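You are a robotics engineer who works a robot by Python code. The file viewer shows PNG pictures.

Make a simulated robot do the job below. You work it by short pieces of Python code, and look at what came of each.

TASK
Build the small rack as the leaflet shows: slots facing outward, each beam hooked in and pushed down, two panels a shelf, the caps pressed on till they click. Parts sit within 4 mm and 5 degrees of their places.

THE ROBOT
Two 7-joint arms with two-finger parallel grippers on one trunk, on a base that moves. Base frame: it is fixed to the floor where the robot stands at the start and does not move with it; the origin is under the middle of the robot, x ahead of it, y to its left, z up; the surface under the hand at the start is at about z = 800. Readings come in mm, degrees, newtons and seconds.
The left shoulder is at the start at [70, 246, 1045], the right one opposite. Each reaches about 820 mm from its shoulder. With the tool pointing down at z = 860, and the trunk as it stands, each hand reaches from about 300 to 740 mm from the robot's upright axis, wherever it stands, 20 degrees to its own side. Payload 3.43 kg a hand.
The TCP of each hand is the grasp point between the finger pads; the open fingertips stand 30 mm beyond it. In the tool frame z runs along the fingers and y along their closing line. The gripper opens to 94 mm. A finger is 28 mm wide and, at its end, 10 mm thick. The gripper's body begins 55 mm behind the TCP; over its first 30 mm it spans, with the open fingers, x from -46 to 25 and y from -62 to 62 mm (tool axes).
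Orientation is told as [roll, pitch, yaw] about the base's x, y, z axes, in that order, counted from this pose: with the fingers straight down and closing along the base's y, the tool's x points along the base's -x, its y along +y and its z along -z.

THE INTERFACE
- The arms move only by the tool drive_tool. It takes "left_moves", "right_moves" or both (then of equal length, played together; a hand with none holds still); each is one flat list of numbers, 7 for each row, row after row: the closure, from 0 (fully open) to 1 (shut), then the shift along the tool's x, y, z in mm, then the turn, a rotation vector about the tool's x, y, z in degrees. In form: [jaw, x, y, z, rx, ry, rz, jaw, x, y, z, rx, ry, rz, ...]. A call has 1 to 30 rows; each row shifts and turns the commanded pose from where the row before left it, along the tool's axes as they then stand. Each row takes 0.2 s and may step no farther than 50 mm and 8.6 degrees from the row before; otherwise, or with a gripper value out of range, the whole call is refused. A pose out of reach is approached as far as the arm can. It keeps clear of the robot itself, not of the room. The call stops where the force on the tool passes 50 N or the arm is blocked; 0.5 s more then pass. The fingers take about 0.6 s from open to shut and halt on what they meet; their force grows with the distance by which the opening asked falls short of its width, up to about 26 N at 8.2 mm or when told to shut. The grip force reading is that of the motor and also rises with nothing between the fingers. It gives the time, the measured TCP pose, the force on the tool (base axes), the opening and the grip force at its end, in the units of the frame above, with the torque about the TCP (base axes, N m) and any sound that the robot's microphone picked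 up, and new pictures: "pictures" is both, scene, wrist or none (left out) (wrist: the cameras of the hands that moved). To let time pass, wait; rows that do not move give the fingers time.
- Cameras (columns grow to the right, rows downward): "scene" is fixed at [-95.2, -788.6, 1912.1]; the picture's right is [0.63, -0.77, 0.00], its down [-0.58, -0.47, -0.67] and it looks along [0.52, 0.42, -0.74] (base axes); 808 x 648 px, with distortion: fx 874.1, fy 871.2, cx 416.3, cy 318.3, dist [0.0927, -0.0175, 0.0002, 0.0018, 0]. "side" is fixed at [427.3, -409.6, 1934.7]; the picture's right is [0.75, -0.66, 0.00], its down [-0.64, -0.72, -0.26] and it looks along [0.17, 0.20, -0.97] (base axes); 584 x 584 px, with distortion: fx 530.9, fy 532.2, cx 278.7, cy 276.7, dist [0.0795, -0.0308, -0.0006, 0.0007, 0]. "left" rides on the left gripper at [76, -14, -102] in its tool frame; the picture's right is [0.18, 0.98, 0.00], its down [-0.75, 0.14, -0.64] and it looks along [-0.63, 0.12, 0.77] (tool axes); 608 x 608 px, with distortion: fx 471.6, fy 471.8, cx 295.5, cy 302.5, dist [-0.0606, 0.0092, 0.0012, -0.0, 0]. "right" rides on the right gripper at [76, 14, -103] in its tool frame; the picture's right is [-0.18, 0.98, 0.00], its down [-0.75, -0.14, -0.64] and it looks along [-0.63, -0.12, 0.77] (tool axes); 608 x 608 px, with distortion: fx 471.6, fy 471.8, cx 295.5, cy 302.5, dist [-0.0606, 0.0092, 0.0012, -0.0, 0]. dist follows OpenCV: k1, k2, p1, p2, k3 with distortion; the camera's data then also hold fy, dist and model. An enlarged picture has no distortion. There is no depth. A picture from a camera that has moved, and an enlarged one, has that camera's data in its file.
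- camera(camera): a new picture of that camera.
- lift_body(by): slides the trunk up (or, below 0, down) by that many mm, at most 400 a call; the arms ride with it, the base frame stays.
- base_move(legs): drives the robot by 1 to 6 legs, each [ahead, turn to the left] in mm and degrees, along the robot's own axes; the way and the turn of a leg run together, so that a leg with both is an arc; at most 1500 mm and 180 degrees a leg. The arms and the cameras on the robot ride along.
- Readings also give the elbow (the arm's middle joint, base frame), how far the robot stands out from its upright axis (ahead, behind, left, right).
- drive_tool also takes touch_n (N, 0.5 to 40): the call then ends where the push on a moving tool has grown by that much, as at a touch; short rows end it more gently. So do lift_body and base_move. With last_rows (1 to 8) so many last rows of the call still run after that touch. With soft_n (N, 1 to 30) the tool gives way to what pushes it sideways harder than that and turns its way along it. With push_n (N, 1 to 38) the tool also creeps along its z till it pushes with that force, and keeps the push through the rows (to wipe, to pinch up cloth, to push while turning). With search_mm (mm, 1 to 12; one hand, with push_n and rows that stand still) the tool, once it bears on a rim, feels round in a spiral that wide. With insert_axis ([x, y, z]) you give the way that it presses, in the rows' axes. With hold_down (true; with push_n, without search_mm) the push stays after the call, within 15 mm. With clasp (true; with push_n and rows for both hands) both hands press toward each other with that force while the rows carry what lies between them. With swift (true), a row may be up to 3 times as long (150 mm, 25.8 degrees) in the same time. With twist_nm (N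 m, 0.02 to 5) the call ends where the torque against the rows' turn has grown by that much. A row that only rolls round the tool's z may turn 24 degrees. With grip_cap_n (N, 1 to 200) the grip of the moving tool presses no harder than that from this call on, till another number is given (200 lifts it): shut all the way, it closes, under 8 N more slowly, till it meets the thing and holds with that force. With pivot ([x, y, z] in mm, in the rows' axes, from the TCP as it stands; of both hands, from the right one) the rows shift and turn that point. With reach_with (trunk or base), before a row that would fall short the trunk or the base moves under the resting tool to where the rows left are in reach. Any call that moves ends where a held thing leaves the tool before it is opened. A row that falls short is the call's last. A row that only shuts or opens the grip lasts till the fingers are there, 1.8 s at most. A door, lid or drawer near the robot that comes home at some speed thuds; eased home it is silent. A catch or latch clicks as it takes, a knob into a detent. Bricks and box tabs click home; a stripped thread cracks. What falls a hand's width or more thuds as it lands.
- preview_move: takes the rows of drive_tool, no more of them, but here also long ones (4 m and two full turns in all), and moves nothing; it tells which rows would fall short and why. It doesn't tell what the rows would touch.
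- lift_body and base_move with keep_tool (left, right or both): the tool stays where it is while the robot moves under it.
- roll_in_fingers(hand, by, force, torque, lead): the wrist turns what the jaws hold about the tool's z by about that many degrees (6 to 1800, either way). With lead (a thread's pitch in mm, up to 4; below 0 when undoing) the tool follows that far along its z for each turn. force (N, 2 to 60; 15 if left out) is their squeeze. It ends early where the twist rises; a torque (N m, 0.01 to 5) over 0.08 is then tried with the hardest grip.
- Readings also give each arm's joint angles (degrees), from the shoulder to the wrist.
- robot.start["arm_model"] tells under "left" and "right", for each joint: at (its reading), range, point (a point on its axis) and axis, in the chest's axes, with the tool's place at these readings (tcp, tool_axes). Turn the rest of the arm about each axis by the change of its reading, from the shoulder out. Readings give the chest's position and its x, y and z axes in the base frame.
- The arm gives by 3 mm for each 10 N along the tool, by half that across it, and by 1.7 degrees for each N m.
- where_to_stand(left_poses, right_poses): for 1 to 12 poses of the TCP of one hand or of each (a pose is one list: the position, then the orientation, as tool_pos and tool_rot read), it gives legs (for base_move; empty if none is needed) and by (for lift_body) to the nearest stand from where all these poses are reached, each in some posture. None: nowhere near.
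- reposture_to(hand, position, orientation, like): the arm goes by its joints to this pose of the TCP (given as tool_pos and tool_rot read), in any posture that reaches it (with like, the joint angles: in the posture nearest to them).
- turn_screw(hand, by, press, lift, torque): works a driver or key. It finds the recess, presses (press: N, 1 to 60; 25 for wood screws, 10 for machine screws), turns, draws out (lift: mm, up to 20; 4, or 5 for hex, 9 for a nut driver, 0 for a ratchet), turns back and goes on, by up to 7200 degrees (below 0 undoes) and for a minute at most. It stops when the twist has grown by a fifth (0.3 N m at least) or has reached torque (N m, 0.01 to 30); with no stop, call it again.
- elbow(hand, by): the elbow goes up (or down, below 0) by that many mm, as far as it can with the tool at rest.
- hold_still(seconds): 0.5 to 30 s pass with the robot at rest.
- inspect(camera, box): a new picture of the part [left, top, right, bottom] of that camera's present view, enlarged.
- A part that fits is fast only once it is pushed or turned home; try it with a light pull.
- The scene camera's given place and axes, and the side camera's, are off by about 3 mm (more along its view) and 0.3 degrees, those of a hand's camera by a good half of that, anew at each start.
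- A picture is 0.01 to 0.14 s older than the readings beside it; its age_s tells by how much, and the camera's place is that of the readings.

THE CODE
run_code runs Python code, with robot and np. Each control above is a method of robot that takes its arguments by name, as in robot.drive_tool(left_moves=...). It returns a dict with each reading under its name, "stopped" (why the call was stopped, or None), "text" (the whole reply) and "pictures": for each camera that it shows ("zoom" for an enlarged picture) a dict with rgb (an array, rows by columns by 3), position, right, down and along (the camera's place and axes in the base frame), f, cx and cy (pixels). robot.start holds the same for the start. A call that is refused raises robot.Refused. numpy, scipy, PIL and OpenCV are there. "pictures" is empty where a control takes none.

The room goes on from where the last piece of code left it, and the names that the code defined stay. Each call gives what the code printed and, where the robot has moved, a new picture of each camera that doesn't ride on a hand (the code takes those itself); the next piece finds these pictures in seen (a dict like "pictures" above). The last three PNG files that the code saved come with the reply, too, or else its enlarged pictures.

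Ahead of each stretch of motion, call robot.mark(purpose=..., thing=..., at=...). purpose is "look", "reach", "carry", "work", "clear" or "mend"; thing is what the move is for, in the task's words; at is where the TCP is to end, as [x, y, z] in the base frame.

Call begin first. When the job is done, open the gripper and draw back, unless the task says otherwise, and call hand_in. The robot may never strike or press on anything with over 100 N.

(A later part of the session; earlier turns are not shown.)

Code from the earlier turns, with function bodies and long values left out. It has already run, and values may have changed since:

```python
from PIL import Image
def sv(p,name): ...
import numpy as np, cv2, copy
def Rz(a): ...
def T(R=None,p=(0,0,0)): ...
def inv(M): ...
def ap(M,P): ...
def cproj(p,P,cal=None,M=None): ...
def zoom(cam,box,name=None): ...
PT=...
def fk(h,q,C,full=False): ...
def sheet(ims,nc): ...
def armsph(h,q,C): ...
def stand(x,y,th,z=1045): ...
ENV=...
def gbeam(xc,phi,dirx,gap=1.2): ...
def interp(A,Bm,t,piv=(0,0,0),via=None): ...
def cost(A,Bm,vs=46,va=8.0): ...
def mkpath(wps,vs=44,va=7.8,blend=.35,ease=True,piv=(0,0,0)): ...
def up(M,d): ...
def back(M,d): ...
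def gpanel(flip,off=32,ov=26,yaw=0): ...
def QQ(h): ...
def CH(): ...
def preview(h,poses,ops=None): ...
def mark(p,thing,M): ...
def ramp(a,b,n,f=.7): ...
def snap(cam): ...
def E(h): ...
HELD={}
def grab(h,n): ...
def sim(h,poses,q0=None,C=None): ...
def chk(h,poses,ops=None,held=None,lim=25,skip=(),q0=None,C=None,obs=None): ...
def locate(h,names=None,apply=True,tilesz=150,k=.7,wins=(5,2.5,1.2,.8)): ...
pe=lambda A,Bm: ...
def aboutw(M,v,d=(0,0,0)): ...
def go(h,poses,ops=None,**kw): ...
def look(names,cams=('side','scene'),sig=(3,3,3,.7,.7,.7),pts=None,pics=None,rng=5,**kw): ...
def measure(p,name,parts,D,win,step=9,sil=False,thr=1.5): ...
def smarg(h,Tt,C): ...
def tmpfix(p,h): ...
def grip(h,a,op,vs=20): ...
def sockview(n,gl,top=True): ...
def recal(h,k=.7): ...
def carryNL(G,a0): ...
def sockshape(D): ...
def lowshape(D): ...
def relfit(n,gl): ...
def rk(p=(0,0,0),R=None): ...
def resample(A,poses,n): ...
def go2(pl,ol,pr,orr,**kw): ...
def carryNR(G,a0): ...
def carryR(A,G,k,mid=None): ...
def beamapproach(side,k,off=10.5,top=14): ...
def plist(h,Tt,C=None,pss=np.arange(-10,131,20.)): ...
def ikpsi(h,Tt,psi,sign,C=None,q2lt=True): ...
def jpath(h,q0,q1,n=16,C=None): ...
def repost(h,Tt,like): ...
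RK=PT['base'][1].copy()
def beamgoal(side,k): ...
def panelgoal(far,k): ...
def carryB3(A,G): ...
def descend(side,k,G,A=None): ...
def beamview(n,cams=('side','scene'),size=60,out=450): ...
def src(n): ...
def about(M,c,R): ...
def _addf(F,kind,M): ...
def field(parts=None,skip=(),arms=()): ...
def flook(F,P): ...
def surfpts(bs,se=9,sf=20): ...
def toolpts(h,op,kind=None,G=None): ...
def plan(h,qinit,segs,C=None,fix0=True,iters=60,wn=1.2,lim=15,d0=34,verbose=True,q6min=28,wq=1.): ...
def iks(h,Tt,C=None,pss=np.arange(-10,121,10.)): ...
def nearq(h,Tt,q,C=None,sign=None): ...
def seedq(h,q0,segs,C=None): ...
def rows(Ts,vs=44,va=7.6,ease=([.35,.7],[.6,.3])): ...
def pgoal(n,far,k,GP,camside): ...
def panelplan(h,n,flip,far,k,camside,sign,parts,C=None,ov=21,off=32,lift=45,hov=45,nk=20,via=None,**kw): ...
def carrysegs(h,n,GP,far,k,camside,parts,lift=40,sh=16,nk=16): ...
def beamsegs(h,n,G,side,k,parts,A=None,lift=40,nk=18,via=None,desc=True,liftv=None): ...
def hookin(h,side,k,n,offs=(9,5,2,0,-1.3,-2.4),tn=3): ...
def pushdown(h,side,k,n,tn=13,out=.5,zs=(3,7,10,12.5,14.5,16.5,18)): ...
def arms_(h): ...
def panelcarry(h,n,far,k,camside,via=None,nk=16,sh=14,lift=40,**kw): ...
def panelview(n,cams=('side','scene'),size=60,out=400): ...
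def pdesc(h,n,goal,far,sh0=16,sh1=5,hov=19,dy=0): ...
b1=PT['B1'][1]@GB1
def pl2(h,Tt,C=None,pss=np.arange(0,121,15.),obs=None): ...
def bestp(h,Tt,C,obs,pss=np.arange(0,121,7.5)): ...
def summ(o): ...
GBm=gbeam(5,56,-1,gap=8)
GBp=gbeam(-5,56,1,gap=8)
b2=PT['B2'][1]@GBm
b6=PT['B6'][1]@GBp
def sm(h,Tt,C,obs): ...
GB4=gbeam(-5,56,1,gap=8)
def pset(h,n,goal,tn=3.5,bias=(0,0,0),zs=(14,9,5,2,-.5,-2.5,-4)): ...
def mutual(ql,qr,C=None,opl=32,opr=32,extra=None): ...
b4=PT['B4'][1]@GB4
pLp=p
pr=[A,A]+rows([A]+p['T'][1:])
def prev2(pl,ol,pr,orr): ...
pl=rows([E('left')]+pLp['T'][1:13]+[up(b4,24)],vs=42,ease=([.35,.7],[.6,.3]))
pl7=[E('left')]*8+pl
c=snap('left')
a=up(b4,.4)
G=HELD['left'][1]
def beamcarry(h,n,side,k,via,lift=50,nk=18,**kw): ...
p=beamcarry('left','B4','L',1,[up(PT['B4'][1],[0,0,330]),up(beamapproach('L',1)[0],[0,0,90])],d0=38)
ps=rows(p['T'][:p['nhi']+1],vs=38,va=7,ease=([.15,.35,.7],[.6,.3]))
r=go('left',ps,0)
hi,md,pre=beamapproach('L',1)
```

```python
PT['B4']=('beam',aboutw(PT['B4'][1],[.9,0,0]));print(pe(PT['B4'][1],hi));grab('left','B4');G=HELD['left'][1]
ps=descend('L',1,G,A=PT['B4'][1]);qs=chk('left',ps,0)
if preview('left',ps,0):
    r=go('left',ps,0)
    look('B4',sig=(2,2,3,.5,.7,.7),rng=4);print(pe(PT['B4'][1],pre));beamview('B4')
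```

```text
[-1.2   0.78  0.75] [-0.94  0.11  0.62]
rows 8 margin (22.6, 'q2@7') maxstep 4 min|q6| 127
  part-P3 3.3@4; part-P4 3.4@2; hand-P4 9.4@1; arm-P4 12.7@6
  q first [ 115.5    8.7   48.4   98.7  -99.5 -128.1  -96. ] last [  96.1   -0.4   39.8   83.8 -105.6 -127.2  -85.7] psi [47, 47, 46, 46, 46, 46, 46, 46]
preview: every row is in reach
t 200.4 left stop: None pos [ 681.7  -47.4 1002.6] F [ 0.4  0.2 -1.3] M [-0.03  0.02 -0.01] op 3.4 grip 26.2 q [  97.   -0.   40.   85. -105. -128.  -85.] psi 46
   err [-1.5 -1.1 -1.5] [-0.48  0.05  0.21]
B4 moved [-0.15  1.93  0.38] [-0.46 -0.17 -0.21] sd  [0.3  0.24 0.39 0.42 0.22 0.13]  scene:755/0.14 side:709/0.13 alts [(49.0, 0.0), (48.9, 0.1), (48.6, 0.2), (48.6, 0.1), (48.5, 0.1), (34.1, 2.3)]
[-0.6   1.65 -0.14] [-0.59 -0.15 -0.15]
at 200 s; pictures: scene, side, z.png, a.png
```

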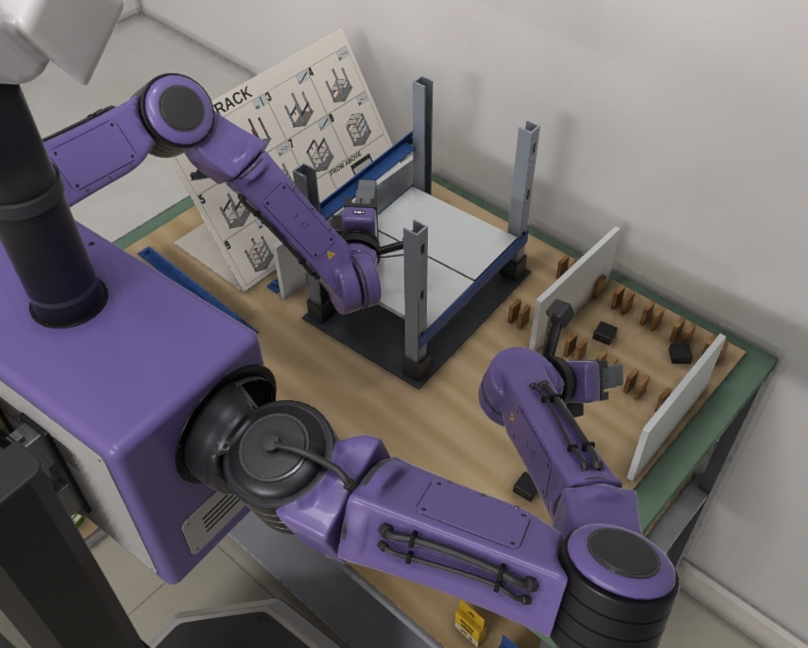

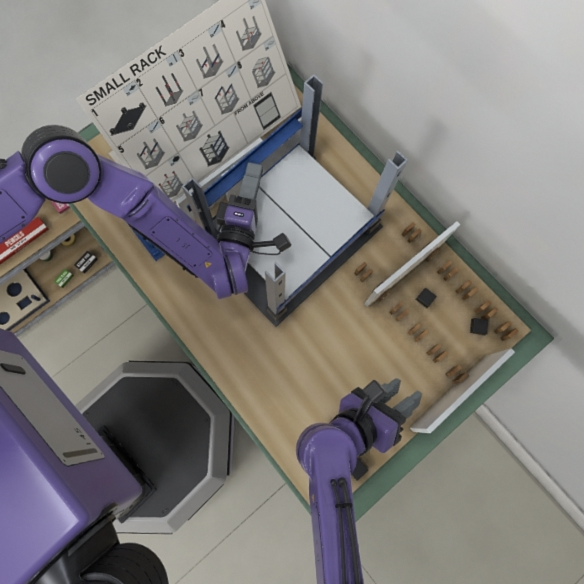

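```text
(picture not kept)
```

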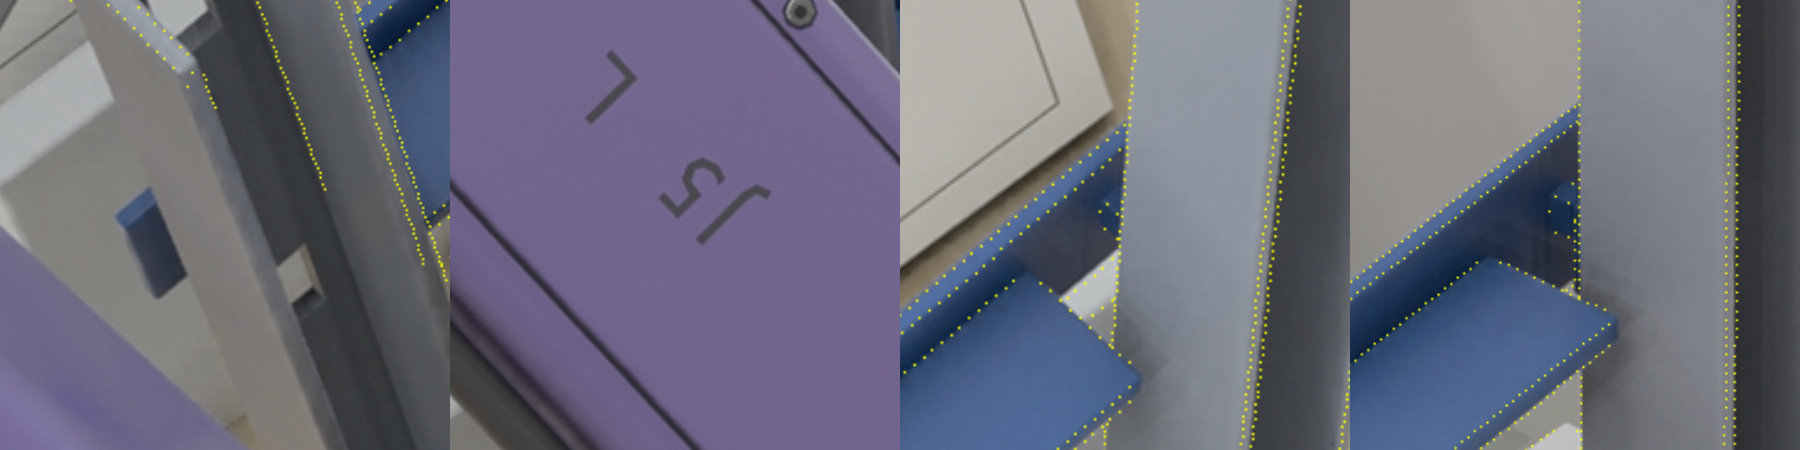

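```python
r=hookin('left','L',1,'B4',offs=(9,5,2,0,-1.3,-2.2),tn=2.5)
```

```text
t 201.8 left stop: None pos [ 681.8  -57.8 1001.9] F [-0.6 -0.1 -0.5] M [-0.05  0.04  0.07] op 3.4 grip 26.2 q [  96.   -2.   40.   82. -104. -128.  -86.] psi 46
   err [-2.1  3.2 -1.6] [-0.08 -0.11 -0.01]
B4 moved [ 0.11  2.28 -0.29] [-0.66 -0.05 -0.11] sd  [0.28 0.24 0.37 0.72 0.2  0.11]  scene:719/0.15 side:711/0.13 alts [(45.2, 0.0), (45.1, 0.1), (45.1, 0.3), (45.1, 0.2), (45.1, 0.2), (34.2, 2.3)]
vs ins [ 0.19  0.09 -0.29] [-0.66 -0.05 -0.11]
at 202 s; pictures: scene, side, z.png, a.png
```

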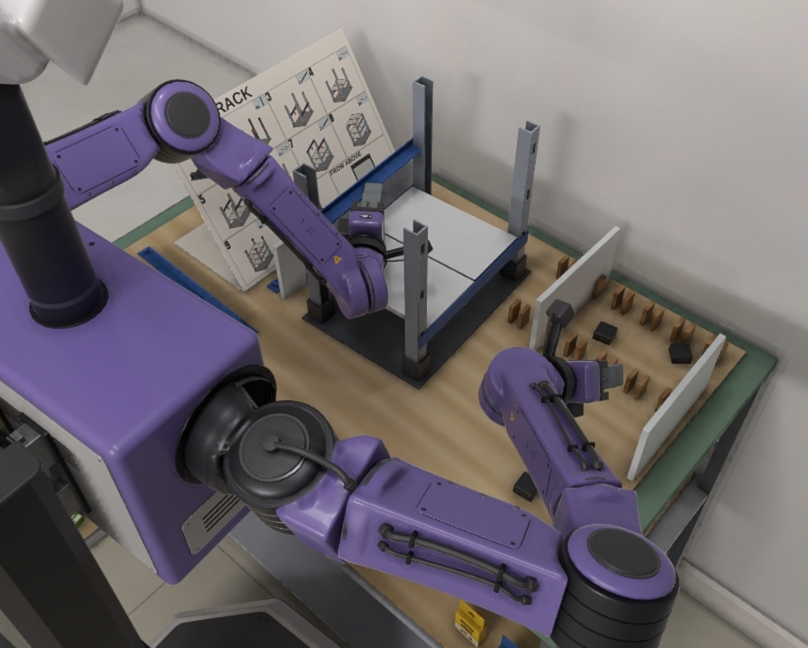

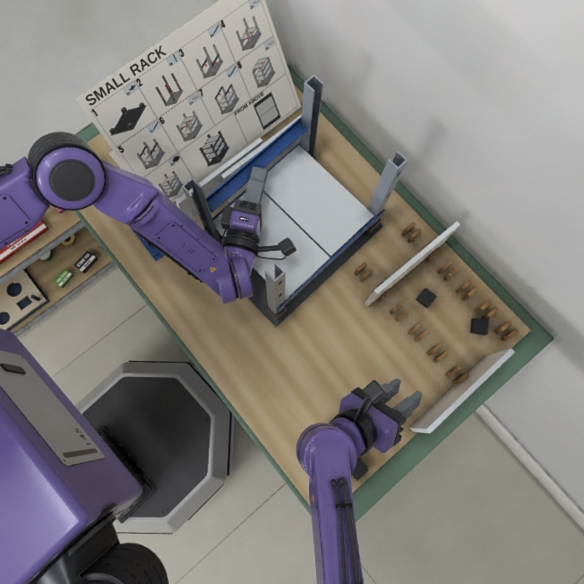

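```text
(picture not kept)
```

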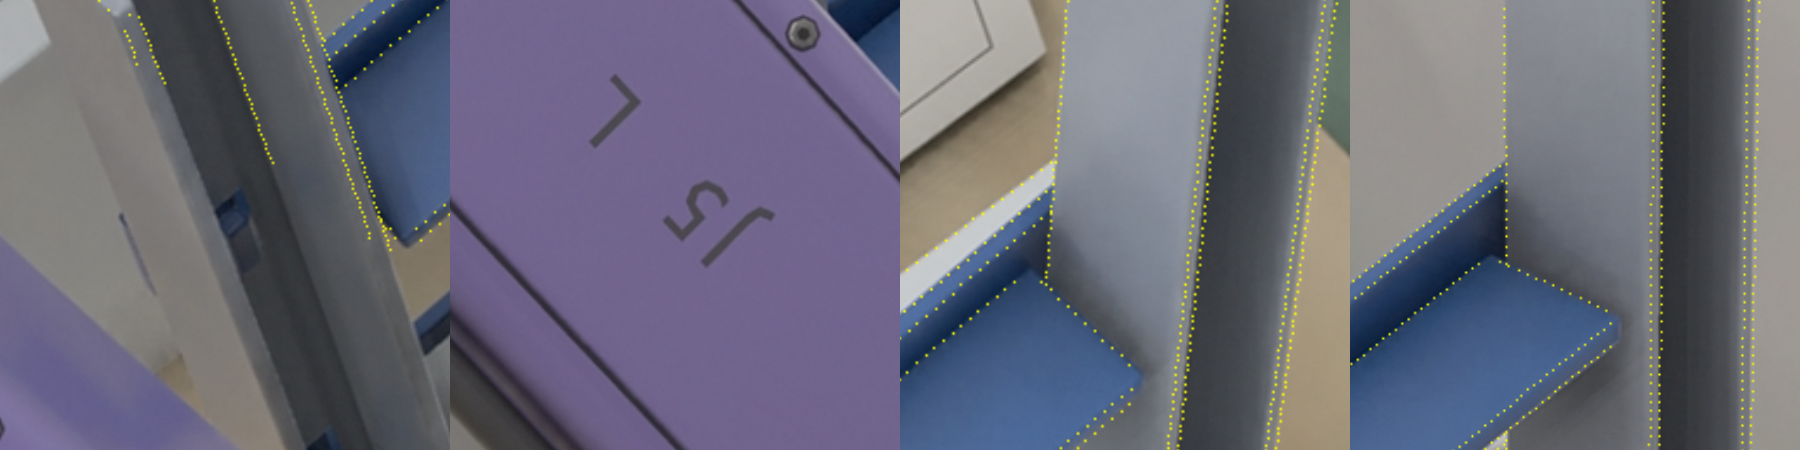

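```python
r=pushdown('left','L',1,'B4',out=-.7,zs=(3,7,10,12.5,14.5,16.5,18))
```

```text
t 204.0 left stop: stopped in row 7 (left hand): the force on the tool changed by as much as was asked; the commanded pose now lies on the row's line, as far along as the tool got pos [682.7 -59.  991. ] F [0.4 1.3 2.7] M [0.04 0.01 0.  ] op 3.4 grip 25.8 q [  93.   -3.   39.   79. -105. -128.  -86.] psi 46
   >> stopped in row 7 (left hand): the force on the tool changed by as much as was asked; the commanded pose now lies on the row's line, as far along as the tool got
   err [-1.1  2.7  5.7] [ 0.62 -0.17 -0.04]
B4 moved [ 3.2  -3.8   0.84] [-0.26  0.27  0.11] sd  [0.22 0.24 0.36 0.71 0.17 0.1 ]  scene:742/0.14 side:702/0.13 alts [(46.3, 0.0), (46.3, 0.1), (46.3, 0.3), (46.2, 0.1), (44.1, 0.6), (25.5, 5.6)]
vs goal [ 2.12 -1.75  0.52] [0.37 0.1  0.07]
at 204 s; pictures: scene, side, z.png, a.png
```

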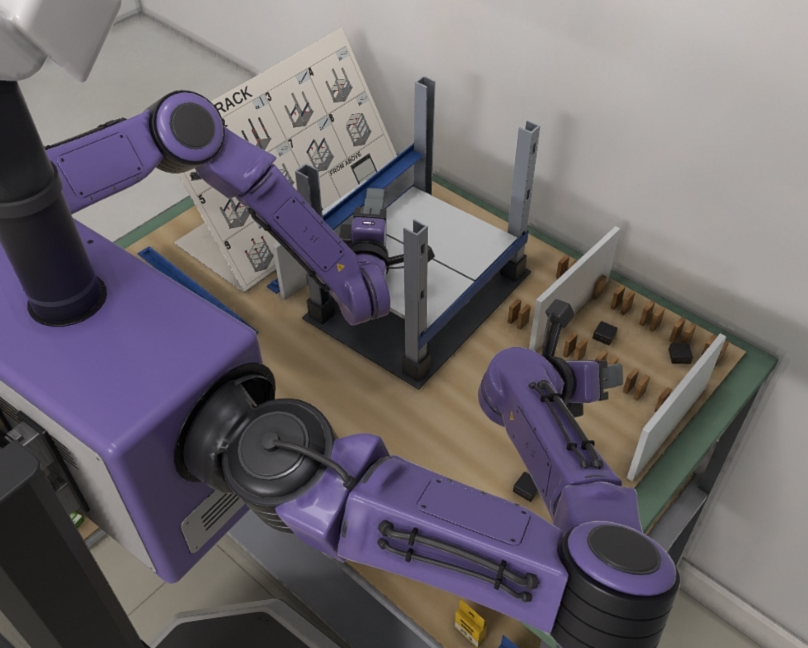

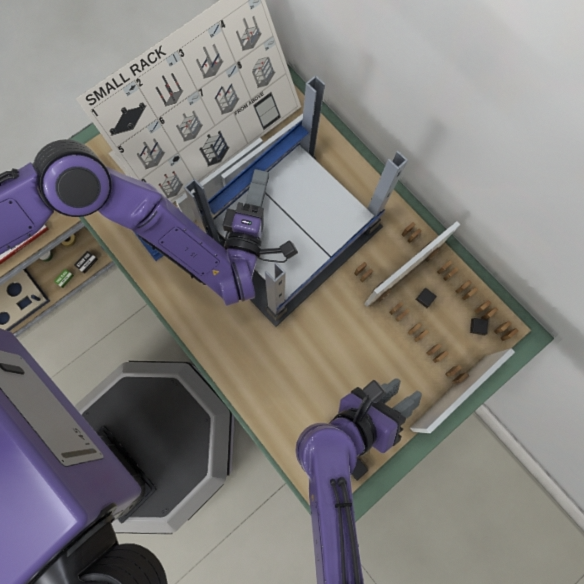

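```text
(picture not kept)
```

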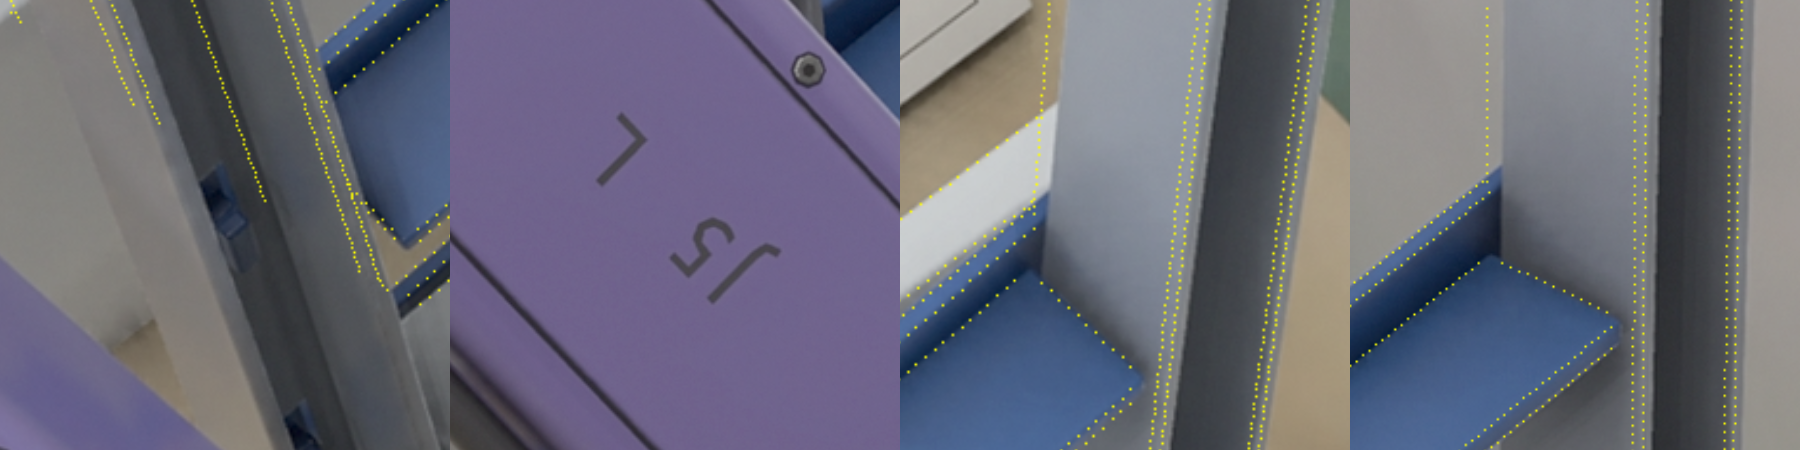

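```python
P6_={k:v for k,v in PT.items()};P6_['B4']=('beam',beamgoal('L',1))
O5={**ENV,**{k:v for k,v in P6_.items() if k not in('B1','A2','A3','B2','B6')}};O6={k:v for k,v in O5.items() if k!='gus'}
gp1=gpanel(1,off=30,ov=21);gpm=gpanel(-1,off=30,ov=21)
print(np.round((PT['A2'][1]@gp1)[:3,0],1),np.round((PT['A3'][1]@gp1)[:3,0],1))
def pg(far,k,cs,off=30):
    GP=gpanel(1,off=off,ov=21);return pgoal('',far,k,GP,cs)@GP
tasks=[('R@B1','right',b1),('R@R1','right',beamgoal('R',1)@GBm),('R@B2','right',b2),('R@R2','right',beamgoal('R',2)@GBm),('L@B6','left',b6),('L@L2','left',beamgoal('L',2)@GBp),('L@A2','left',PT['A2'][1]@gp1),('L@A3','left',PT['A3'][1]@gp1),('R@A2','right',PT['A2'][1]@gp1),('L@f-','left',pg(1,1,-1)),('L@f+','left',pg(1,1,1)),('L@n-','left',pg(0,1,-1,5)),('R@f+','right',pg(1,1,1)),('R@n+','right',pg(0,1,1,5))]
print(' '*16+' '.join('%-7s'%t[0] for t in tasks))
for y in(-80,-55,-30):
  for th in(-6,0,6):
    for z in(1239,1170,1100):
        C=stand(77,y,th,z);print('%5d %4d %5d'%(y,th,z),' '.join('%-7s'%sm(h,Tt,C,O6) for _,h,Tt in tasks))
```

```text
[ 1. -0.  0.] [ 1. -0.  0.]
                R@B1    R@R1    R@B2    R@R2    L@B6    L@L2    L@A2    L@A3    R@A2    L@f-    L@f+    L@n-    R@f+    R@n+   
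  -80   -6  1239 110-120 40-120  -       30-120  10-50   40-50   0-120   0-120   -       30-120  40-120  50-120  20-120  30-120 
  -80   -6  1170 100-120 30-120  -       20-120  10-90   30-40   0-90    0-120   -       20-120  40-120  40-120  20-120  30-120 
  -80   -6  1100 90-120  30-120  -       20-120  20-90   20-40   0-80    0-90    -       20-120  30-120  30-120  10-120  20-120 
  -80    0  1239 110-120 30-120  -       20-120  20-110  50-120  0-120   10-120  -       40-120  60-70   60-120  20-120  30-120 
  -80    0  1170 100-120 20-120  (7)     20-120  20-110  40-120  0-90    0-120   (-15)   30-120  50-120  50-120  10-120  20-120 
  -80    0  1100 90-120  20-120  100-110 10-120  20-100  30-50   0-80    0-120   (-25)   30-120  40-120  40-120  10-120  10-120 
  -80    6  1239 110-120 20-120  100-120 10-120  20-120  70-120  10-120  -       (4)     50-120  (6)     70-120  10-120  20-120 
  -80    6  1170 40-120  10-120  110-120 10-120  20-120  60-120  10-120  -       (1)     50-120  70-120  60-120  10-120  20-120 
  -80    6  1100 30-120  10-120  (9)     0-120   10-110  50-120  10-100  -       (-6)    40-120  60-120  50-120  0-120   (7)    
  -55   -6  1239 110-120 30-120  -       30-120  30-100  40-50   0-100   0-120   -       100-120 50-120  50-120  20-120  30-120 
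  -55   -6  1170 100-120 30-120  (3)     20-120  30-100  40-40   0-90    0-120   -       30-120  40-120  50-120  20-120  20-120 
  -55   -6  1100 90-120  20-120  (6)     10-120  30-90   30-40   0-80    0-90    -       20-120  40-120  30-120  10-120  10-120 
  -55    0  1239 110-120 20-120  (7)     20-120  30-110  60-120  10-120  20-120  (-4)    50-120  70-70   60-120  10-120  20-120 
  -55    0  1170 40-120  20-120  90-120  10-120  30-110  50-120  0-90    10-120  (-6)    40-120  60-120  50-120  10-120  20-120 
  -55    0  1100 90-120  10-120  110-120 10-120  60-110  40-50   0-80    10-120  (-11)   30-120  50-120  40-120  10-120  (9)    
  -55    6  1239 40-120  10-120  100-120 10-120  10-120  (9)     20-120  -       (8)     60-120  -       80-120  0-120   20-120 
  -55    6  1170 40-120  10-120  120-120 10-120  80-120  80-110  10-120  -       (5)     50-120  110-120 70-120  0-120   10-120 
  -55    6  1100 30-120  10-120  (8)     0-120   10-120  70-110  10-90   -       (0)     50-120  80-120  60-120  0-120   (4)    
  -30   -6  1239 110-120 30-120  -       20-120  30-100  50-50   0-100   0-120   (-24)   110-120 60-120  60-120  10-120  20-120 
  -30   -6  1170 100-120 20-120  (9)     20-120  20-100  40-40   0-90    0-120   (-15)   30-120  50-120  50-120  10-120  20-120 
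  -30   -6  1100 90-120  20-120  80-120  10-120  20-100  40-40   0-80    0-90    (-25)   30-120  40-120  40-120  10-120  10-120 
  -30    0  1239 110-120 20-120  80-120  10-120  30-110  100-120 10-110  -       (3)     60-120  (5)     70-120  10-120  20-120 
  -30    0  1170 40-120  10-120  100-120 10-120  30-110  120-120 10-90   30-120  (0)     50-120  100-120 60-120  10-120  10-120 
  -30    0  1100 30-120  10-120  110-120 0-120   30-110  120-120 10-80   30-120  (-4)    40-120  70-120  50-120  0-120   (7)    
  -30    6  1239 40-120  10-120  110-120 10-120  30-120  (3)     20-120  -       30-30   80-120  -       90-120  0-120   10-120 
  -30    6  1170 30-120  10-120  120-120 0-120   30-120  (5)     20-120  -       (8)     70-120  (5)     80-120  0-120   (8)    
  -30    6  1100 20-120  0-120   (8)     0-120   50-120  (6)     10-90   -       (3)     60-120  (7)     70-120  0-120   -
at 204 s; pictures: none, as the robot has not moved
```

```python
tasks=[('L@B1','left',b1),('L@R1','left',beamgoal('R',1)@GBm),('L@B2','left',b2),('L@R2','left',beamgoal('R',2)@GBm),('L@B6','left',b6),('L@L2','left',beamgoal('L',2)@GBp),('L@A2','left',PT['A2'][1]@gp1),('L@A3','left',PT['A3'][1]@gp1),('L@f-','left',pg(1,1,-1)),('L@f+','left',pg(1,1,1)),('L@n-','left',pg(0,1,-1,5)),('L@n+','left',pg(0,1,1,5))]
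def sm(h,Tt,C,obs,pss=np.arange(-20,121,5.)):
    o=bestp(h,Tt,C,obs,pss)
    if not o:return '-'
    g=[x for x in o if x[2]>=12 and x[3]>=11]
    if not g:return '(%d)'%max(min(x[2],x[3]) for x in o)
    return '%d:%d'%(min(x[0] for x in g),max(x[0] for x in g))
print(' '*16+' '.join('%-7s'%t[0] for t in tasks))
for y in(-188,):
  for th in(-24,-16,-8,2):
    for z in(1239,1170,1100):
        C=stand(77,y,th,z);print('%5d %4d %5d'%(y,th,z),' '.join('%-7s'%sm(h,Tt,C,O6) for _,h,Tt in tasks))
```

```text
L@B1    L@R1    L@B2    L@R2    L@B6    L@L2    L@A2    L@A3    L@f-    L@f+    L@n-    L@n+   
 -188  -24  1239 10:80   -10:0   0:65    -10:10  (6)     -5:45   -20:80  15:100  -10:110 0:120   10:120  15:120 
 -188  -24  1170 (10)    -10:5   5:75    -10:15  (5)     -5:45   -20:90  10:105  -10:105 0:120   -       (3)    
 -188  -24  1100 -       -10:5   10:25   (9)     100:120 -5:45   (6)     10:95   (11)    -5:115  -       -      
 -188  -16  1239 -20:85  0:5     5:85    -5:10   (5)     5:50    10:100  10:115  0:120   10:120  20:120  20:120 
 -188  -16  1170 -15:75  -5:5    5:80    -5:15   (6)     0:45    10:100  10:115  0:120   5:120   (8)     (9)    
 -188  -16  1100 (7)     -5:10   10:90   -5:15   (2)     0:45    10:105  5:105   -5:115  5:120   -       (3)    
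 -188   -8  1239 -5:85   5:5     10:105  5:15    (7)     15:120  10:115  10:120  10:120  20:120  25:120  25:120 
 -188   -8  1170 -5:75   5:10    10:100  0:15    (2)     10:120  10:115  5:120   5:120   15:120  20:120  20:120 
 -188   -8  1100 -5:70   0:15    10:95   0:20    85:85   5:50    10:115  0:120   5:120   10:120  (8)     (9)    
 -188    2  1239 5:85    (9)     10:120  15:20   110:110 25:120  10:120  -5:120  20:120  35:55   35:120  35:120 
 -188    2  1170 5:75    15:15   10:115  10:20   100:105 20:120  10:120  -10:120 15:120  30:120  25:120  30:120 
 -188    2  1100 0:70    10:20   10:115  5:25    85:105  15:120  5:120   -15:120 10:120  20:120  20:120  20:120
at 204 s; pictures: none, as the robot has not moved
```

```python
def armover(h,cam,size=420,out=900):
    q=QQ(h);Tt,Ms,axs,pts=fk(h,q,CH(),True);P=pts[5]*.7+pts[3]*.3;b=snap(cam);u=cproj(b,P)[0];s=size/2*b['f']/((P-b['position'])@b['along'])
    z=zoom(cam,[max(0,u[0]-s),max(0,u[1]-s),u[0]+s,u[1]+s]);im=np.ascontiguousarray((255*(z['rgb']/255.)**.7).astype(np.uint8))
    for sp in armsph(h,q,CH())[6:]:
        c=cproj(z,sp[:3])[0];r_=sp[3]*z['f']/((sp[:3]-z['position'])@z['along']);cv2.circle(im,(int(c[0]),int(c[1])),int(r_),(255,255,0),1)
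    return cv2.resize(im,(out,out))
sv(sheet([armover('left','side'),armover('left','scene')],2),'a.png')
```

```text
at 204 s; pictures: a.png
```

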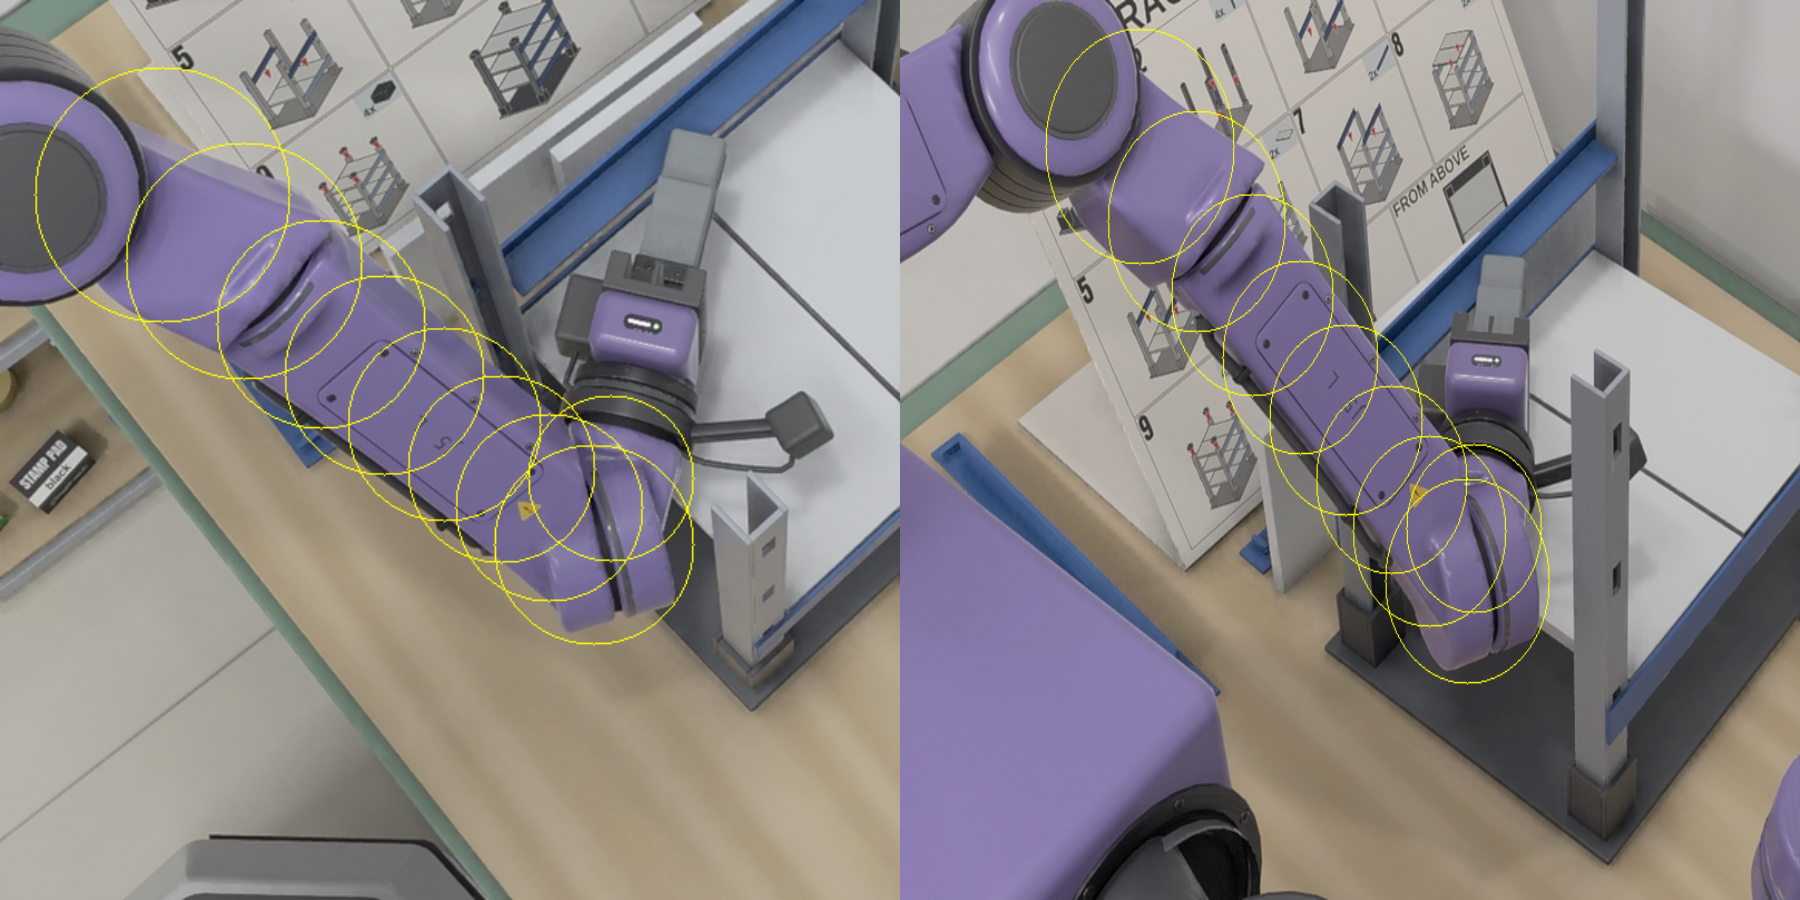

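```python
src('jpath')
GB1=gbeam(4,57,-1,gap=8);b1=PT['B1'][1]@GB1
A=E('left');F=field(PT,arms=arms_('right'));gh=toolpts('left',36)
w0=up(A,[0,0,5]);w1=up(about(w0,ap(w0,[0,0,-190]),Rz(-5.5)),[-3,0,3])
segs=[dict(n=1,goal=w1,F=F,g=gh,free=False),dict(n=20,goal=up(b1,50),F=F,g=gh,via=[up(w1,[0,0,100]),T(interp(w1,b1,.3)[:3,:3],[640,-20,1200]),T(interp(w1,b1,.8)[:3,:3],[490,130,1120])]),dict(n=2,goal=b1,F=F,g=gh,free=False,stop=True)]
p=plan('left',seedc('left',QQ('left'),segs),segs,iters=80);pshow(p,2);pB1=p
segs[1]['via']=[up(back(w1,30),[-20,10,0]),T(w1[:3,:3],[540,-100,1000]),T(interp(w1,b1,.5)[:3,:3],[470,-20,980])]
p=plan('left',seedc('left',QQ('left'),segs),segs,iters=80);pshow(p,2);pB1b=p
```

```text
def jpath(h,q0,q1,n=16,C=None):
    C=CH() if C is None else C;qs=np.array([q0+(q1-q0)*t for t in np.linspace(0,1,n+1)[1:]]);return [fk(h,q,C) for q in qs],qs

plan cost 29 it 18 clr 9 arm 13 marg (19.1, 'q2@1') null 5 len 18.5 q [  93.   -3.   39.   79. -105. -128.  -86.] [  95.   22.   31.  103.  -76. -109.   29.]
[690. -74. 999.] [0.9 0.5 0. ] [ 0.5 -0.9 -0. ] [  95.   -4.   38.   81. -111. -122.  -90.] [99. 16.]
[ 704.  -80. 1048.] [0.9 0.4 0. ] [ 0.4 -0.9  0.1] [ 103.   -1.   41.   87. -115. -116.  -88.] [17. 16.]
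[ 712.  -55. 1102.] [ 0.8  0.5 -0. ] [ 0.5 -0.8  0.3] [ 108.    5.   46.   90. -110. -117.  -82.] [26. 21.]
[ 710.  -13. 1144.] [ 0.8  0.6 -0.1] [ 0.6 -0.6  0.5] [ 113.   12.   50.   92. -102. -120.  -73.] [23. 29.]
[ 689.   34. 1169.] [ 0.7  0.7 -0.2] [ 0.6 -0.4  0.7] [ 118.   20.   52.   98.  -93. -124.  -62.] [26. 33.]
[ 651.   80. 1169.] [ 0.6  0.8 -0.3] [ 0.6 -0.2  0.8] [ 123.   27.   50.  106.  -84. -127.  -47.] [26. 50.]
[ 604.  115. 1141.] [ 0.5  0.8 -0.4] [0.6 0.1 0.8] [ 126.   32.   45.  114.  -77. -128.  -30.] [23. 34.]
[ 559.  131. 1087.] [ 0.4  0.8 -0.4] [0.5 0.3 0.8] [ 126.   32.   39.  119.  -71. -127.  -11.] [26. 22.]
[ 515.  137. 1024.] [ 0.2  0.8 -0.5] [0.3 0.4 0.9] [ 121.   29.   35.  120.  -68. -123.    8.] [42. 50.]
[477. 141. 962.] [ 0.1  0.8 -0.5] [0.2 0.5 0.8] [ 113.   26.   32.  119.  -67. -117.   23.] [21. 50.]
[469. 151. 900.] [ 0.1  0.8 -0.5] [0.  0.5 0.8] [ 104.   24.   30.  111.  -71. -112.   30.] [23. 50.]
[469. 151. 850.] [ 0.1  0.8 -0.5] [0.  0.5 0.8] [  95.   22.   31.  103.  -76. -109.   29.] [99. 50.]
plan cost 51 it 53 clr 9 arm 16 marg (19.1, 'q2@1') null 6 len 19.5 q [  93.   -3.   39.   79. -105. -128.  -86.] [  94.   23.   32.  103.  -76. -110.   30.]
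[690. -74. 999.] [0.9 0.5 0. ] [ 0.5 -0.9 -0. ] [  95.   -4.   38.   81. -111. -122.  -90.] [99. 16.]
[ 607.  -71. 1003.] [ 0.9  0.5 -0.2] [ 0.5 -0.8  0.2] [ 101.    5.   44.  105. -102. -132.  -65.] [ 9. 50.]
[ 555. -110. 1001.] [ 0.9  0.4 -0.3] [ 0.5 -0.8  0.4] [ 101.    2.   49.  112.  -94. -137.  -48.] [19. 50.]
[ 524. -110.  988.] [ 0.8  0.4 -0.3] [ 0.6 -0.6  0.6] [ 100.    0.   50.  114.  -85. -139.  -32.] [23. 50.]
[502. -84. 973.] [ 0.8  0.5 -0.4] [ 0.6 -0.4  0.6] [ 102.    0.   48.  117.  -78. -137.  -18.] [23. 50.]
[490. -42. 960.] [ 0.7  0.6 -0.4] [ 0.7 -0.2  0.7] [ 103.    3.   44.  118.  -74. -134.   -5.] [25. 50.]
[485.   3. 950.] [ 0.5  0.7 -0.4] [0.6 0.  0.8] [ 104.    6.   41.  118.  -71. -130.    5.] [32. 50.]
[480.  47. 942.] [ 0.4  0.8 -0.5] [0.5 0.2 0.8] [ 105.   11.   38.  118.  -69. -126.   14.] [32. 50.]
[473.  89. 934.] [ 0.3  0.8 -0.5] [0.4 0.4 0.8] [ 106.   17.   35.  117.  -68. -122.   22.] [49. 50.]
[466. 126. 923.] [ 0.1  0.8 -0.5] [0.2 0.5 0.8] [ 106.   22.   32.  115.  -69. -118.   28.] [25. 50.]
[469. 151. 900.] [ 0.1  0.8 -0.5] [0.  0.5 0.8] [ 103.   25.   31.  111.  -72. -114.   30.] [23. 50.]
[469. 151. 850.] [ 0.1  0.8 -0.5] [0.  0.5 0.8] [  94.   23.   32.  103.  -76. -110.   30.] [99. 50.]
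at 204 s; pictures: none, as the robot has not moved
```

```python
hi,md,pre=beamapproach('R',1)
Fp=field(P6_,skip=['B1'],arms=arms_('right'));gp=np.vstack(toolpts('left',4,'beam',GB1))
def jclear(h,q0,q1,F,gp,n=24,C=None):
    Ts,qs=jpath(h,np.array(q0),np.array(q1),n,C);d=[flook(F,ap(M,gp))[0].min() for M in Ts];da=[(flook(F,armsph(h,q,CH() if C is None else C)[:,:3])[0]-armsph(h,q,CH() if C is None else C)[:,3]).min() for q in qs]
    return min(d),min(da),sum(cost(Ts[i],Ts[i+1]) for i in range(n-1)),Ts,qs
qg=pB1['Q'][-1];out=[]
for zt in(10,40):
  q1=ikpsi('left',up(hi,zt)@GB1,22,1)
  for z in(1000,1100,1200,1260):
    for x,y in((470,151),(520,120),(560,60)):
        M=T(b1[:3,:3],[x,y,z]);ps_=mkpath([b1,up(b1,80),M]);qs_,m=sim('left',ps_,qg);c0=min(flook(Fp,ap(P,gp))[0].min() for P in ps_[3:])
        d,da,L,Ts,qs=jclear('left',qs_[-1],q1,Fp,gp);print(zt,x,y,z,m,'lift clr %.0f'%c0,'swing clr %.0f arm %.0f len %.1f'%(d,da,L),'zmax',round(max(P[2,3] for P in Ts)),np.round(qs_[-1]))
print(np.round(q1))
```

```text
10 470 151 1000 (22.0, 'q4@4') lift clr 39 swing clr -20 arm 1 len 19.9 zmax 1171 [ 121.   29.   31.  122.  -61. -118.   27.]
10 520 120 1000 (30.2, 'q4@2') lift clr -0 swing clr -20 arm -12 len 19.6 zmax 1171 [ 117.   23.   36.  110.  -57. -119.   22.]
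10 560 60 1000 (32.1, 'q4@2') lift clr -1 swing clr -20 arm -19 len 19.5 zmax 1171 [ 112.   12.   41.   96.  -50. -122.   20.]
10 470 151 1100 (16.5, 'q4@7') lift clr 37 swing clr -4 arm 13 len 19.4 zmax 1171 [ 139.   32.   32.  128.  -49. -125.   21.]
10 520 120 1100 (26.7, 'q4@4') lift clr -1 swing clr -4 arm 7 len 19.2 zmax 1171 [ 132.   25.   37.  115.  -46. -126.   18.]
10 560 60 1100 (29.6, 'q4@2') lift clr -1 swing clr -4 arm 13 len 19.2 zmax 1171 [ 126.   14.   42.  101.  -39. -128.   17.]
10 470 151 1200 (14.5, 'q1@9') lift clr 37 swing clr -4 arm 20 len 18.7 zmax 1180 [ 156.   34.   33.  127.  -35. -133.   12.]
10 520 120 1200 (23.5, 'q1@9') lift clr 3 swing clr -4 arm 20 len 18.6 zmax 1178 [ 147.   26.   38.  114.  -34. -133.   11.]
10 560 60 1200 (27.8, 'q4@3') lift clr 0 swing clr -4 arm 20 len 18.7 zmax 1177 [ 139.   15.   43.  100.  -28. -135.   11.]
10 470 151 1260 (6.5, 'q1@10') lift clr 38 swing clr -1 arm 20 len 18.2 zmax 1237 [ 164.   33.   34.  123.  -28. -138.    7.]
10 520 120 1260 (16.3, 'q1@11') lift clr 10 swing clr -1 arm 20 len 18.2 zmax 1236 [ 154.   26.   39.  111.  -27. -138.    6.]
10 560 60 1260 (24.2, 'q1@11') lift clr 1 swing clr -1 arm 20 len 18.3 zmax 1235 [ 146.   14.   43.   97.  -22. -140.    7.]
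40 470 151 1000 (22.0, 'q4@4') lift clr 39 swing clr -16 arm 5 len 19.8 zmax 1201 [ 121.   29.   31.  122.  -61. -118.   27.]
40 520 120 1000 (30.2, 'q4@2') lift clr -0 swing clr -13 arm -14 len 19.6 zmax 1201 [ 117.   23.   36.  110.  -57. -119.   22.]
40 560 60 1000 (32.1, 'q4@2') lift clr -1 swing clr -12 arm -19 len 19.4 zmax 1201 [ 112.   12.   41.   96.  -50. -122.   20.]
40 470 151 1100 (16.5, 'q4@7') lift clr 37 swing clr -4 arm 20 len 19.3 zmax 1201 [ 139.   32.   32.  128.  -49. -125.   21.]
40 520 120 1100 (26.7, 'q4@4') lift clr -1 swing clr -4 arm 14 len 19.2 zmax 1201 [ 132.   25.   37.  115.  -46. -126.   18.]
40 560 60 1100 (29.6, 'q4@2') lift clr -1 swing clr -3 arm 16 len 19.1 zmax 1201 [ 126.   14.   42.  101.  -39. -128.   17.]
40 470 151 1200 (14.5, 'q1@9') lift clr 37 swing clr -4 arm 20 len 18.6 zmax 1201 [ 156.   34.   33.  127.  -35. -133.   12.]
40 520 120 1200 (23.5, 'q1@9') lift clr 3 swing clr -4 arm 20 len 18.6 zmax 1201 [ 147.   26.   38.  114.  -34. -133.   11.]
40 560 60 1200 (27.8, 'q4@3') lift clr 0 swing clr -4 arm 20 len 18.6 zmax 1201 [ 139.   15.   43.  100.  -28. -135.   11.]
40 470 151 1260 (6.5, 'q1@10') lift clr 38 swing clr -1 arm 20 len 18.2 zmax 1239 [ 164.   33.   34.  123.  -28. -138.    7.]
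40 520 120 1260 (16.3, 'q1@11') lift clr 10 swing clr -1 arm 20 len 18.2 zmax 1237 [ 154.   26.   39.  111.  -27. -138.    6.]
40 560 60 1260 (24.2, 'q1@11') lift clr 1 swing clr -1 arm 20 len 18.3 zmax 1236 [ 146.   14.   43.   97.  -22. -140.    7.]
[ 136.   -1.   33.  104.  -25.   59. -122.]
at 204 s; pictures: none, as the robot has not moved
```

```python
segs=beamsegs('left','B1',GB1,'R',1,P6_,lift=70,nk=22)
for s in segs:s['F']=Fp
qa=sim('left',[up(b1,35),up(b1,70)],qg)[0];qb=sim('left',[up(b1,z) for z in np.linspace(90,350,6)],qa[-1])[0]
def seedj(h,keys,ns):
    Q=[np.array(keys[0],float)]
    for k,n in zip(keys[1:],ns):Q+=list(Q[-1]+(np.array(k)-Q[-1])*(np.arange(1,n+1)/n)[:,None])
    return np.array(Q)
qh=ikpsi('left',up(hi,12)@GB1,22,1);qh2=ikpsi('left',up(hi,[-60,80,120])@GB1,30,1);qh0=ikpsi('left',hi@GB1,22,1);qe=ikpsi('left',pre@GB1,22,1)
Q0=seedj('left',[qg,qa[-1],qb[-1],qh2,qh,qh0,qe],[2,5,13,4,1,segs[-1]['n']])
p=plan('left',Q0,segs,iters=100,d0=45);pshow(p,1);pC1=p
ps=rows(p['T'][:26],vs=38,va=7);qs=chk('left',ps,0,held=('B1',GB1),q0=qg,obs={**ENV,**P6_},lim=30);print(np.round(qs[:,4:]).T)
```

```text
plan cost 60 it 99 clr 27 arm 15 marg (13.5, 'q2@28') null 47 len 27.9 q [  95.   22.   31.  103.  -76. -109.   29.] [ 107.  -10.   24.   88.  -40.   78. -125.]
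[469. 151. 885.] [ 0.1  0.8 -0.5] [0.  0.5 0.8] [ 101.   23.   30.  109.  -73. -110.   30.] [99. 50.]
[469. 151. 920.] [ 0.1  0.8 -0.5] [0.  0.5 0.8] [ 108.   24.   29.  114.  -69. -112.   29.] [99. 50.]
[471. 149. 961.] [ 0.   0.8 -0.6] [0.1 0.6 0.8] [ 116.   29.   30.  118.  -66. -112.   22.] [38. 50.]
[ 472.  144. 1002.] [ 0.   0.7 -0.7] [0.1 0.7 0.7] [ 124.   34.   33.  122.  -61. -112.   14.] [39. 50.]
[ 471.  135. 1041.] [-0.   0.7 -0.7] [0.2 0.7 0.6] [ 131.   39.   35.  124.  -54. -112.    5.] [40. 50.]
[ 469.  122. 1077.] [-0.1  0.6 -0.8] [0.2 0.8 0.5] [ 137.   43.   38.  125.  -47. -113.   -2.] [42. 50.]
[ 465.  106. 1108.] [-0.1  0.5 -0.9] [0.2 0.9 0.4] [ 142.   47.   41.  124.  -39. -113.   -8.] [44. 50.]
[ 462.   87. 1134.] [-0.1  0.3 -0.9] [0.3 0.9 0.3] [ 145.   49.   44.  124.  -32. -112.  -13.] [46. 50.]
[ 460.   64. 1155.] [-0.1  0.2 -1. ] [0.3 0.9 0.2] [ 146.   51.   47.  123.  -27. -110.  -17.] [59. 50.]
[ 459.   39. 1171.] [-0.1  0.1 -1. ] [0.3 0.9 0. ] [ 146.   52.   51.  122.  -24. -106.  -22.] [82. 50.]
[ 462.   11. 1182.] [-0.1 -0.1 -1. ] [ 0.4  0.9 -0.1] [ 144.   53.   54.  121.  -23. -100.  -27.] [82. 50.]
[ 468.  -17. 1189.] [-0.  -0.2 -1. ] [ 0.4  0.9 -0.2] [141.  54.  58. 121. -24. -92. -33.] [59. 50.]
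[ 480.  -46. 1193.] [ 0.  -0.4 -0.9] [ 0.5  0.8 -0.3] [138.  54.  61. 120. -26. -83. -40.] [33. 50.]
[ 498.  -71. 1195.] [ 0.1 -0.5 -0.9] [ 0.5  0.8 -0.4] [134.  54.  63. 119. -30. -73. -47.] [27. 50.]
[ 522.  -92. 1195.] [ 0.1 -0.6 -0.8] [ 0.6  0.7 -0.4] [129.  53.  65. 117. -34. -62. -55.] [49. 50.]
[ 550. -111. 1195.] [ 0.2 -0.7 -0.7] [ 0.6  0.7 -0.4] [125.  52.  67. 115. -39. -51. -63.] [57. 50.]
[ 578. -129. 1194.] [ 0.3 -0.7 -0.6] [ 0.7  0.6 -0.4] [120.  50.  68. 113. -44. -40. -70.] [48. 50.]
[ 605. -145. 1193.] [ 0.4 -0.8 -0.5] [ 0.7  0.6 -0.4] [116.  48.  69. 111. -49. -30. -76.] [50. 50.]
[ 631. -161. 1193.] [ 0.4 -0.8 -0.4] [ 0.7  0.6 -0.3] [114.  44.  68. 108. -57. -18. -79.] [55. 50.]
[ 654. -176. 1193.] [ 0.5 -0.8 -0.3] [ 0.7  0.6 -0.3] [119.  38.  58. 106. -64.  -1. -79.] [56. 50.]
[ 673. -190. 1192.] [ 0.6 -0.8 -0.2] [ 0.7  0.7 -0.2] [129.  25.  42. 104. -58.  21. -88.] [39. 50.]
[ 684. -203. 1189.] [ 0.7 -0.7 -0.1] [ 0.7  0.7 -0.1] [ 133.   14.   36.  104.  -45.   38. -103.] [32. 50.]
[ 689. -215. 1183.] [ 0.8 -0.6 -0.1] [ 0.6  0.8 -0. ] [ 133.    5.   33.  104.  -34.   52. -115.] [33. 50.]
[ 690. -224. 1173.] [ 0.9 -0.5  0. ] [0.5 0.9 0. ] [ 132.   -2.   32.  103.  -27.   62. -123.] [36. 50.]
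[ 690. -224. 1161.] [ 0.9 -0.5  0. ] [0.5 0.9 0. ] [ 130.   -2.   32.  102.  -28.   64. -123.] [99. 50.]
[ 690. -222. 1109.] [ 0.9 -0.5  0. ] [0.5 0.9 0. ] [ 123.   -5.   29.   99.  -33.   70. -124.] [99. 24.]
[ 690. -221. 1058.] [ 0.9 -0.5  0. ] [0.5 0.9 0. ] [ 115.   -7.   26.   95.  -36.   75. -125.] [99. 18.]
[ 690. -220. 1006.] [ 0.9 -0.5  0. ] [0.5 0.9 0. ] [ 107.  -10.   24.   88.  -40.   78. -125.] [99. 15.]
rows 31 margin (-24, 'short') maxstep 31 min|q6| 11
  arm-P4 12.1@30; part-table 12.7@0; hand-P1 15.0@30; hand-table 23.1@0; part-P1 23.7@30; part-P2 23.8@30; part-P4 28.3@16
  q first [  97.1   22.6   30.5  105.3  -74.7 -109.9   29.6] last [  34.7    8.8  142.5  102.6 -160.9  -41.7  -59.5] psi [45, 48, 58, 65, 72, 76, 80, 82, 77, 107, 153]
[[ -75.  -72.  -69.  -66.  -61.  -55.  -48.  -41.  -35.  -30.  -27.  -25.
   -24.  -25.  -27.  -29.  -33.  -37.  -41.  -46.  -51.  -57.  -64.  -75.
  -106. -130. -145. -158. -161. -161. -161.]
 [-110. -111. -113. -114. -115. -116. -117. -118. -118. -117. -115. -111.
  -106. -100.  -94.  -87.  -79.  -71.  -63.  -55.  -47.  -38.  -29.  -20.
   -11.  -19.  -27.  -34.  -42.  -43.  -42.]
 [  30.   30.   28.   23.   16.    9.    2.   -3.   -7.  -10.  -14.  -17.
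   -21.  -26.  -30.  -35.  -41.  -46.  -52.  -58.  -63.  -67.  -69.  -67.
   -43.  -28.  -21.  -16.  -44.  -59.  -59.]]
at 204 s; pictures: none, as the robot has not moved
```

```python
for k in(8,10,12,14,16,18):
    ps_=rows(pC1['T'][:k+1],vs=38,va=7);qs_,m=sim('left',ps_,qg);s=''
    for zt in(0,20,50):
        q1=ikpsi('left',up(hi,zt)@GB1,22,1);d,da,L,Ts,qs=jclear('left',qs_[-1],q1,Fp,gp,30);s+=' | z+%d clr %.0f arm %.0f len %.1f'%(zt,d,da,L)
    print(k,len(ps_),np.round(qs_[-1]),s)
```

```text
8 11 [ 140.   52.   49.  124.  -32. -118.   -9.]  | z+0 clr -1 arm 20 len 15.6 | z+20 clr -0 arm 20 len 15.6 | z+50 clr 0 arm 20 len 15.6
10 13 [ 139.   55.   58.  122.  -25. -111.  -17.]  | z+0 clr 0 arm 20 len 14.1 | z+20 clr -0 arm 20 len 14.1 | z+50 clr -1 arm 20 len 14.1
12 16 [133.  56.  67. 121. -26. -97. -28.]  | z+0 clr -1 arm 20 len 12.6 | z+20 clr -1 arm 20 len 12.6 | z+50 clr -1 arm 20 len 12.5
14 18 [125.  56.  73. 119. -33. -77. -42.]  | z+0 clr -1 arm 20 len 11.0 | z+20 clr -1 arm 20 len 10.9 | z+50 clr -1 arm 20 len 10.9
16 21 [115.  54.  78. 115. -44. -57. -57.]  | z+0 clr -0 arm 20 len 9.3 | z+20 clr 0 arm 20 len 9.2 | z+50 clr -1 arm 20 len 9.1
18 23 [106.  50.  80. 111. -58. -36. -68.]  | z+0 clr -1 arm 20 len 7.8 | z+20 clr 2 arm 20 len 7.7 | z+50 clr 22 arm 20 len 7.7
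at 204 s; pictures: none, as the robot has not moved
```

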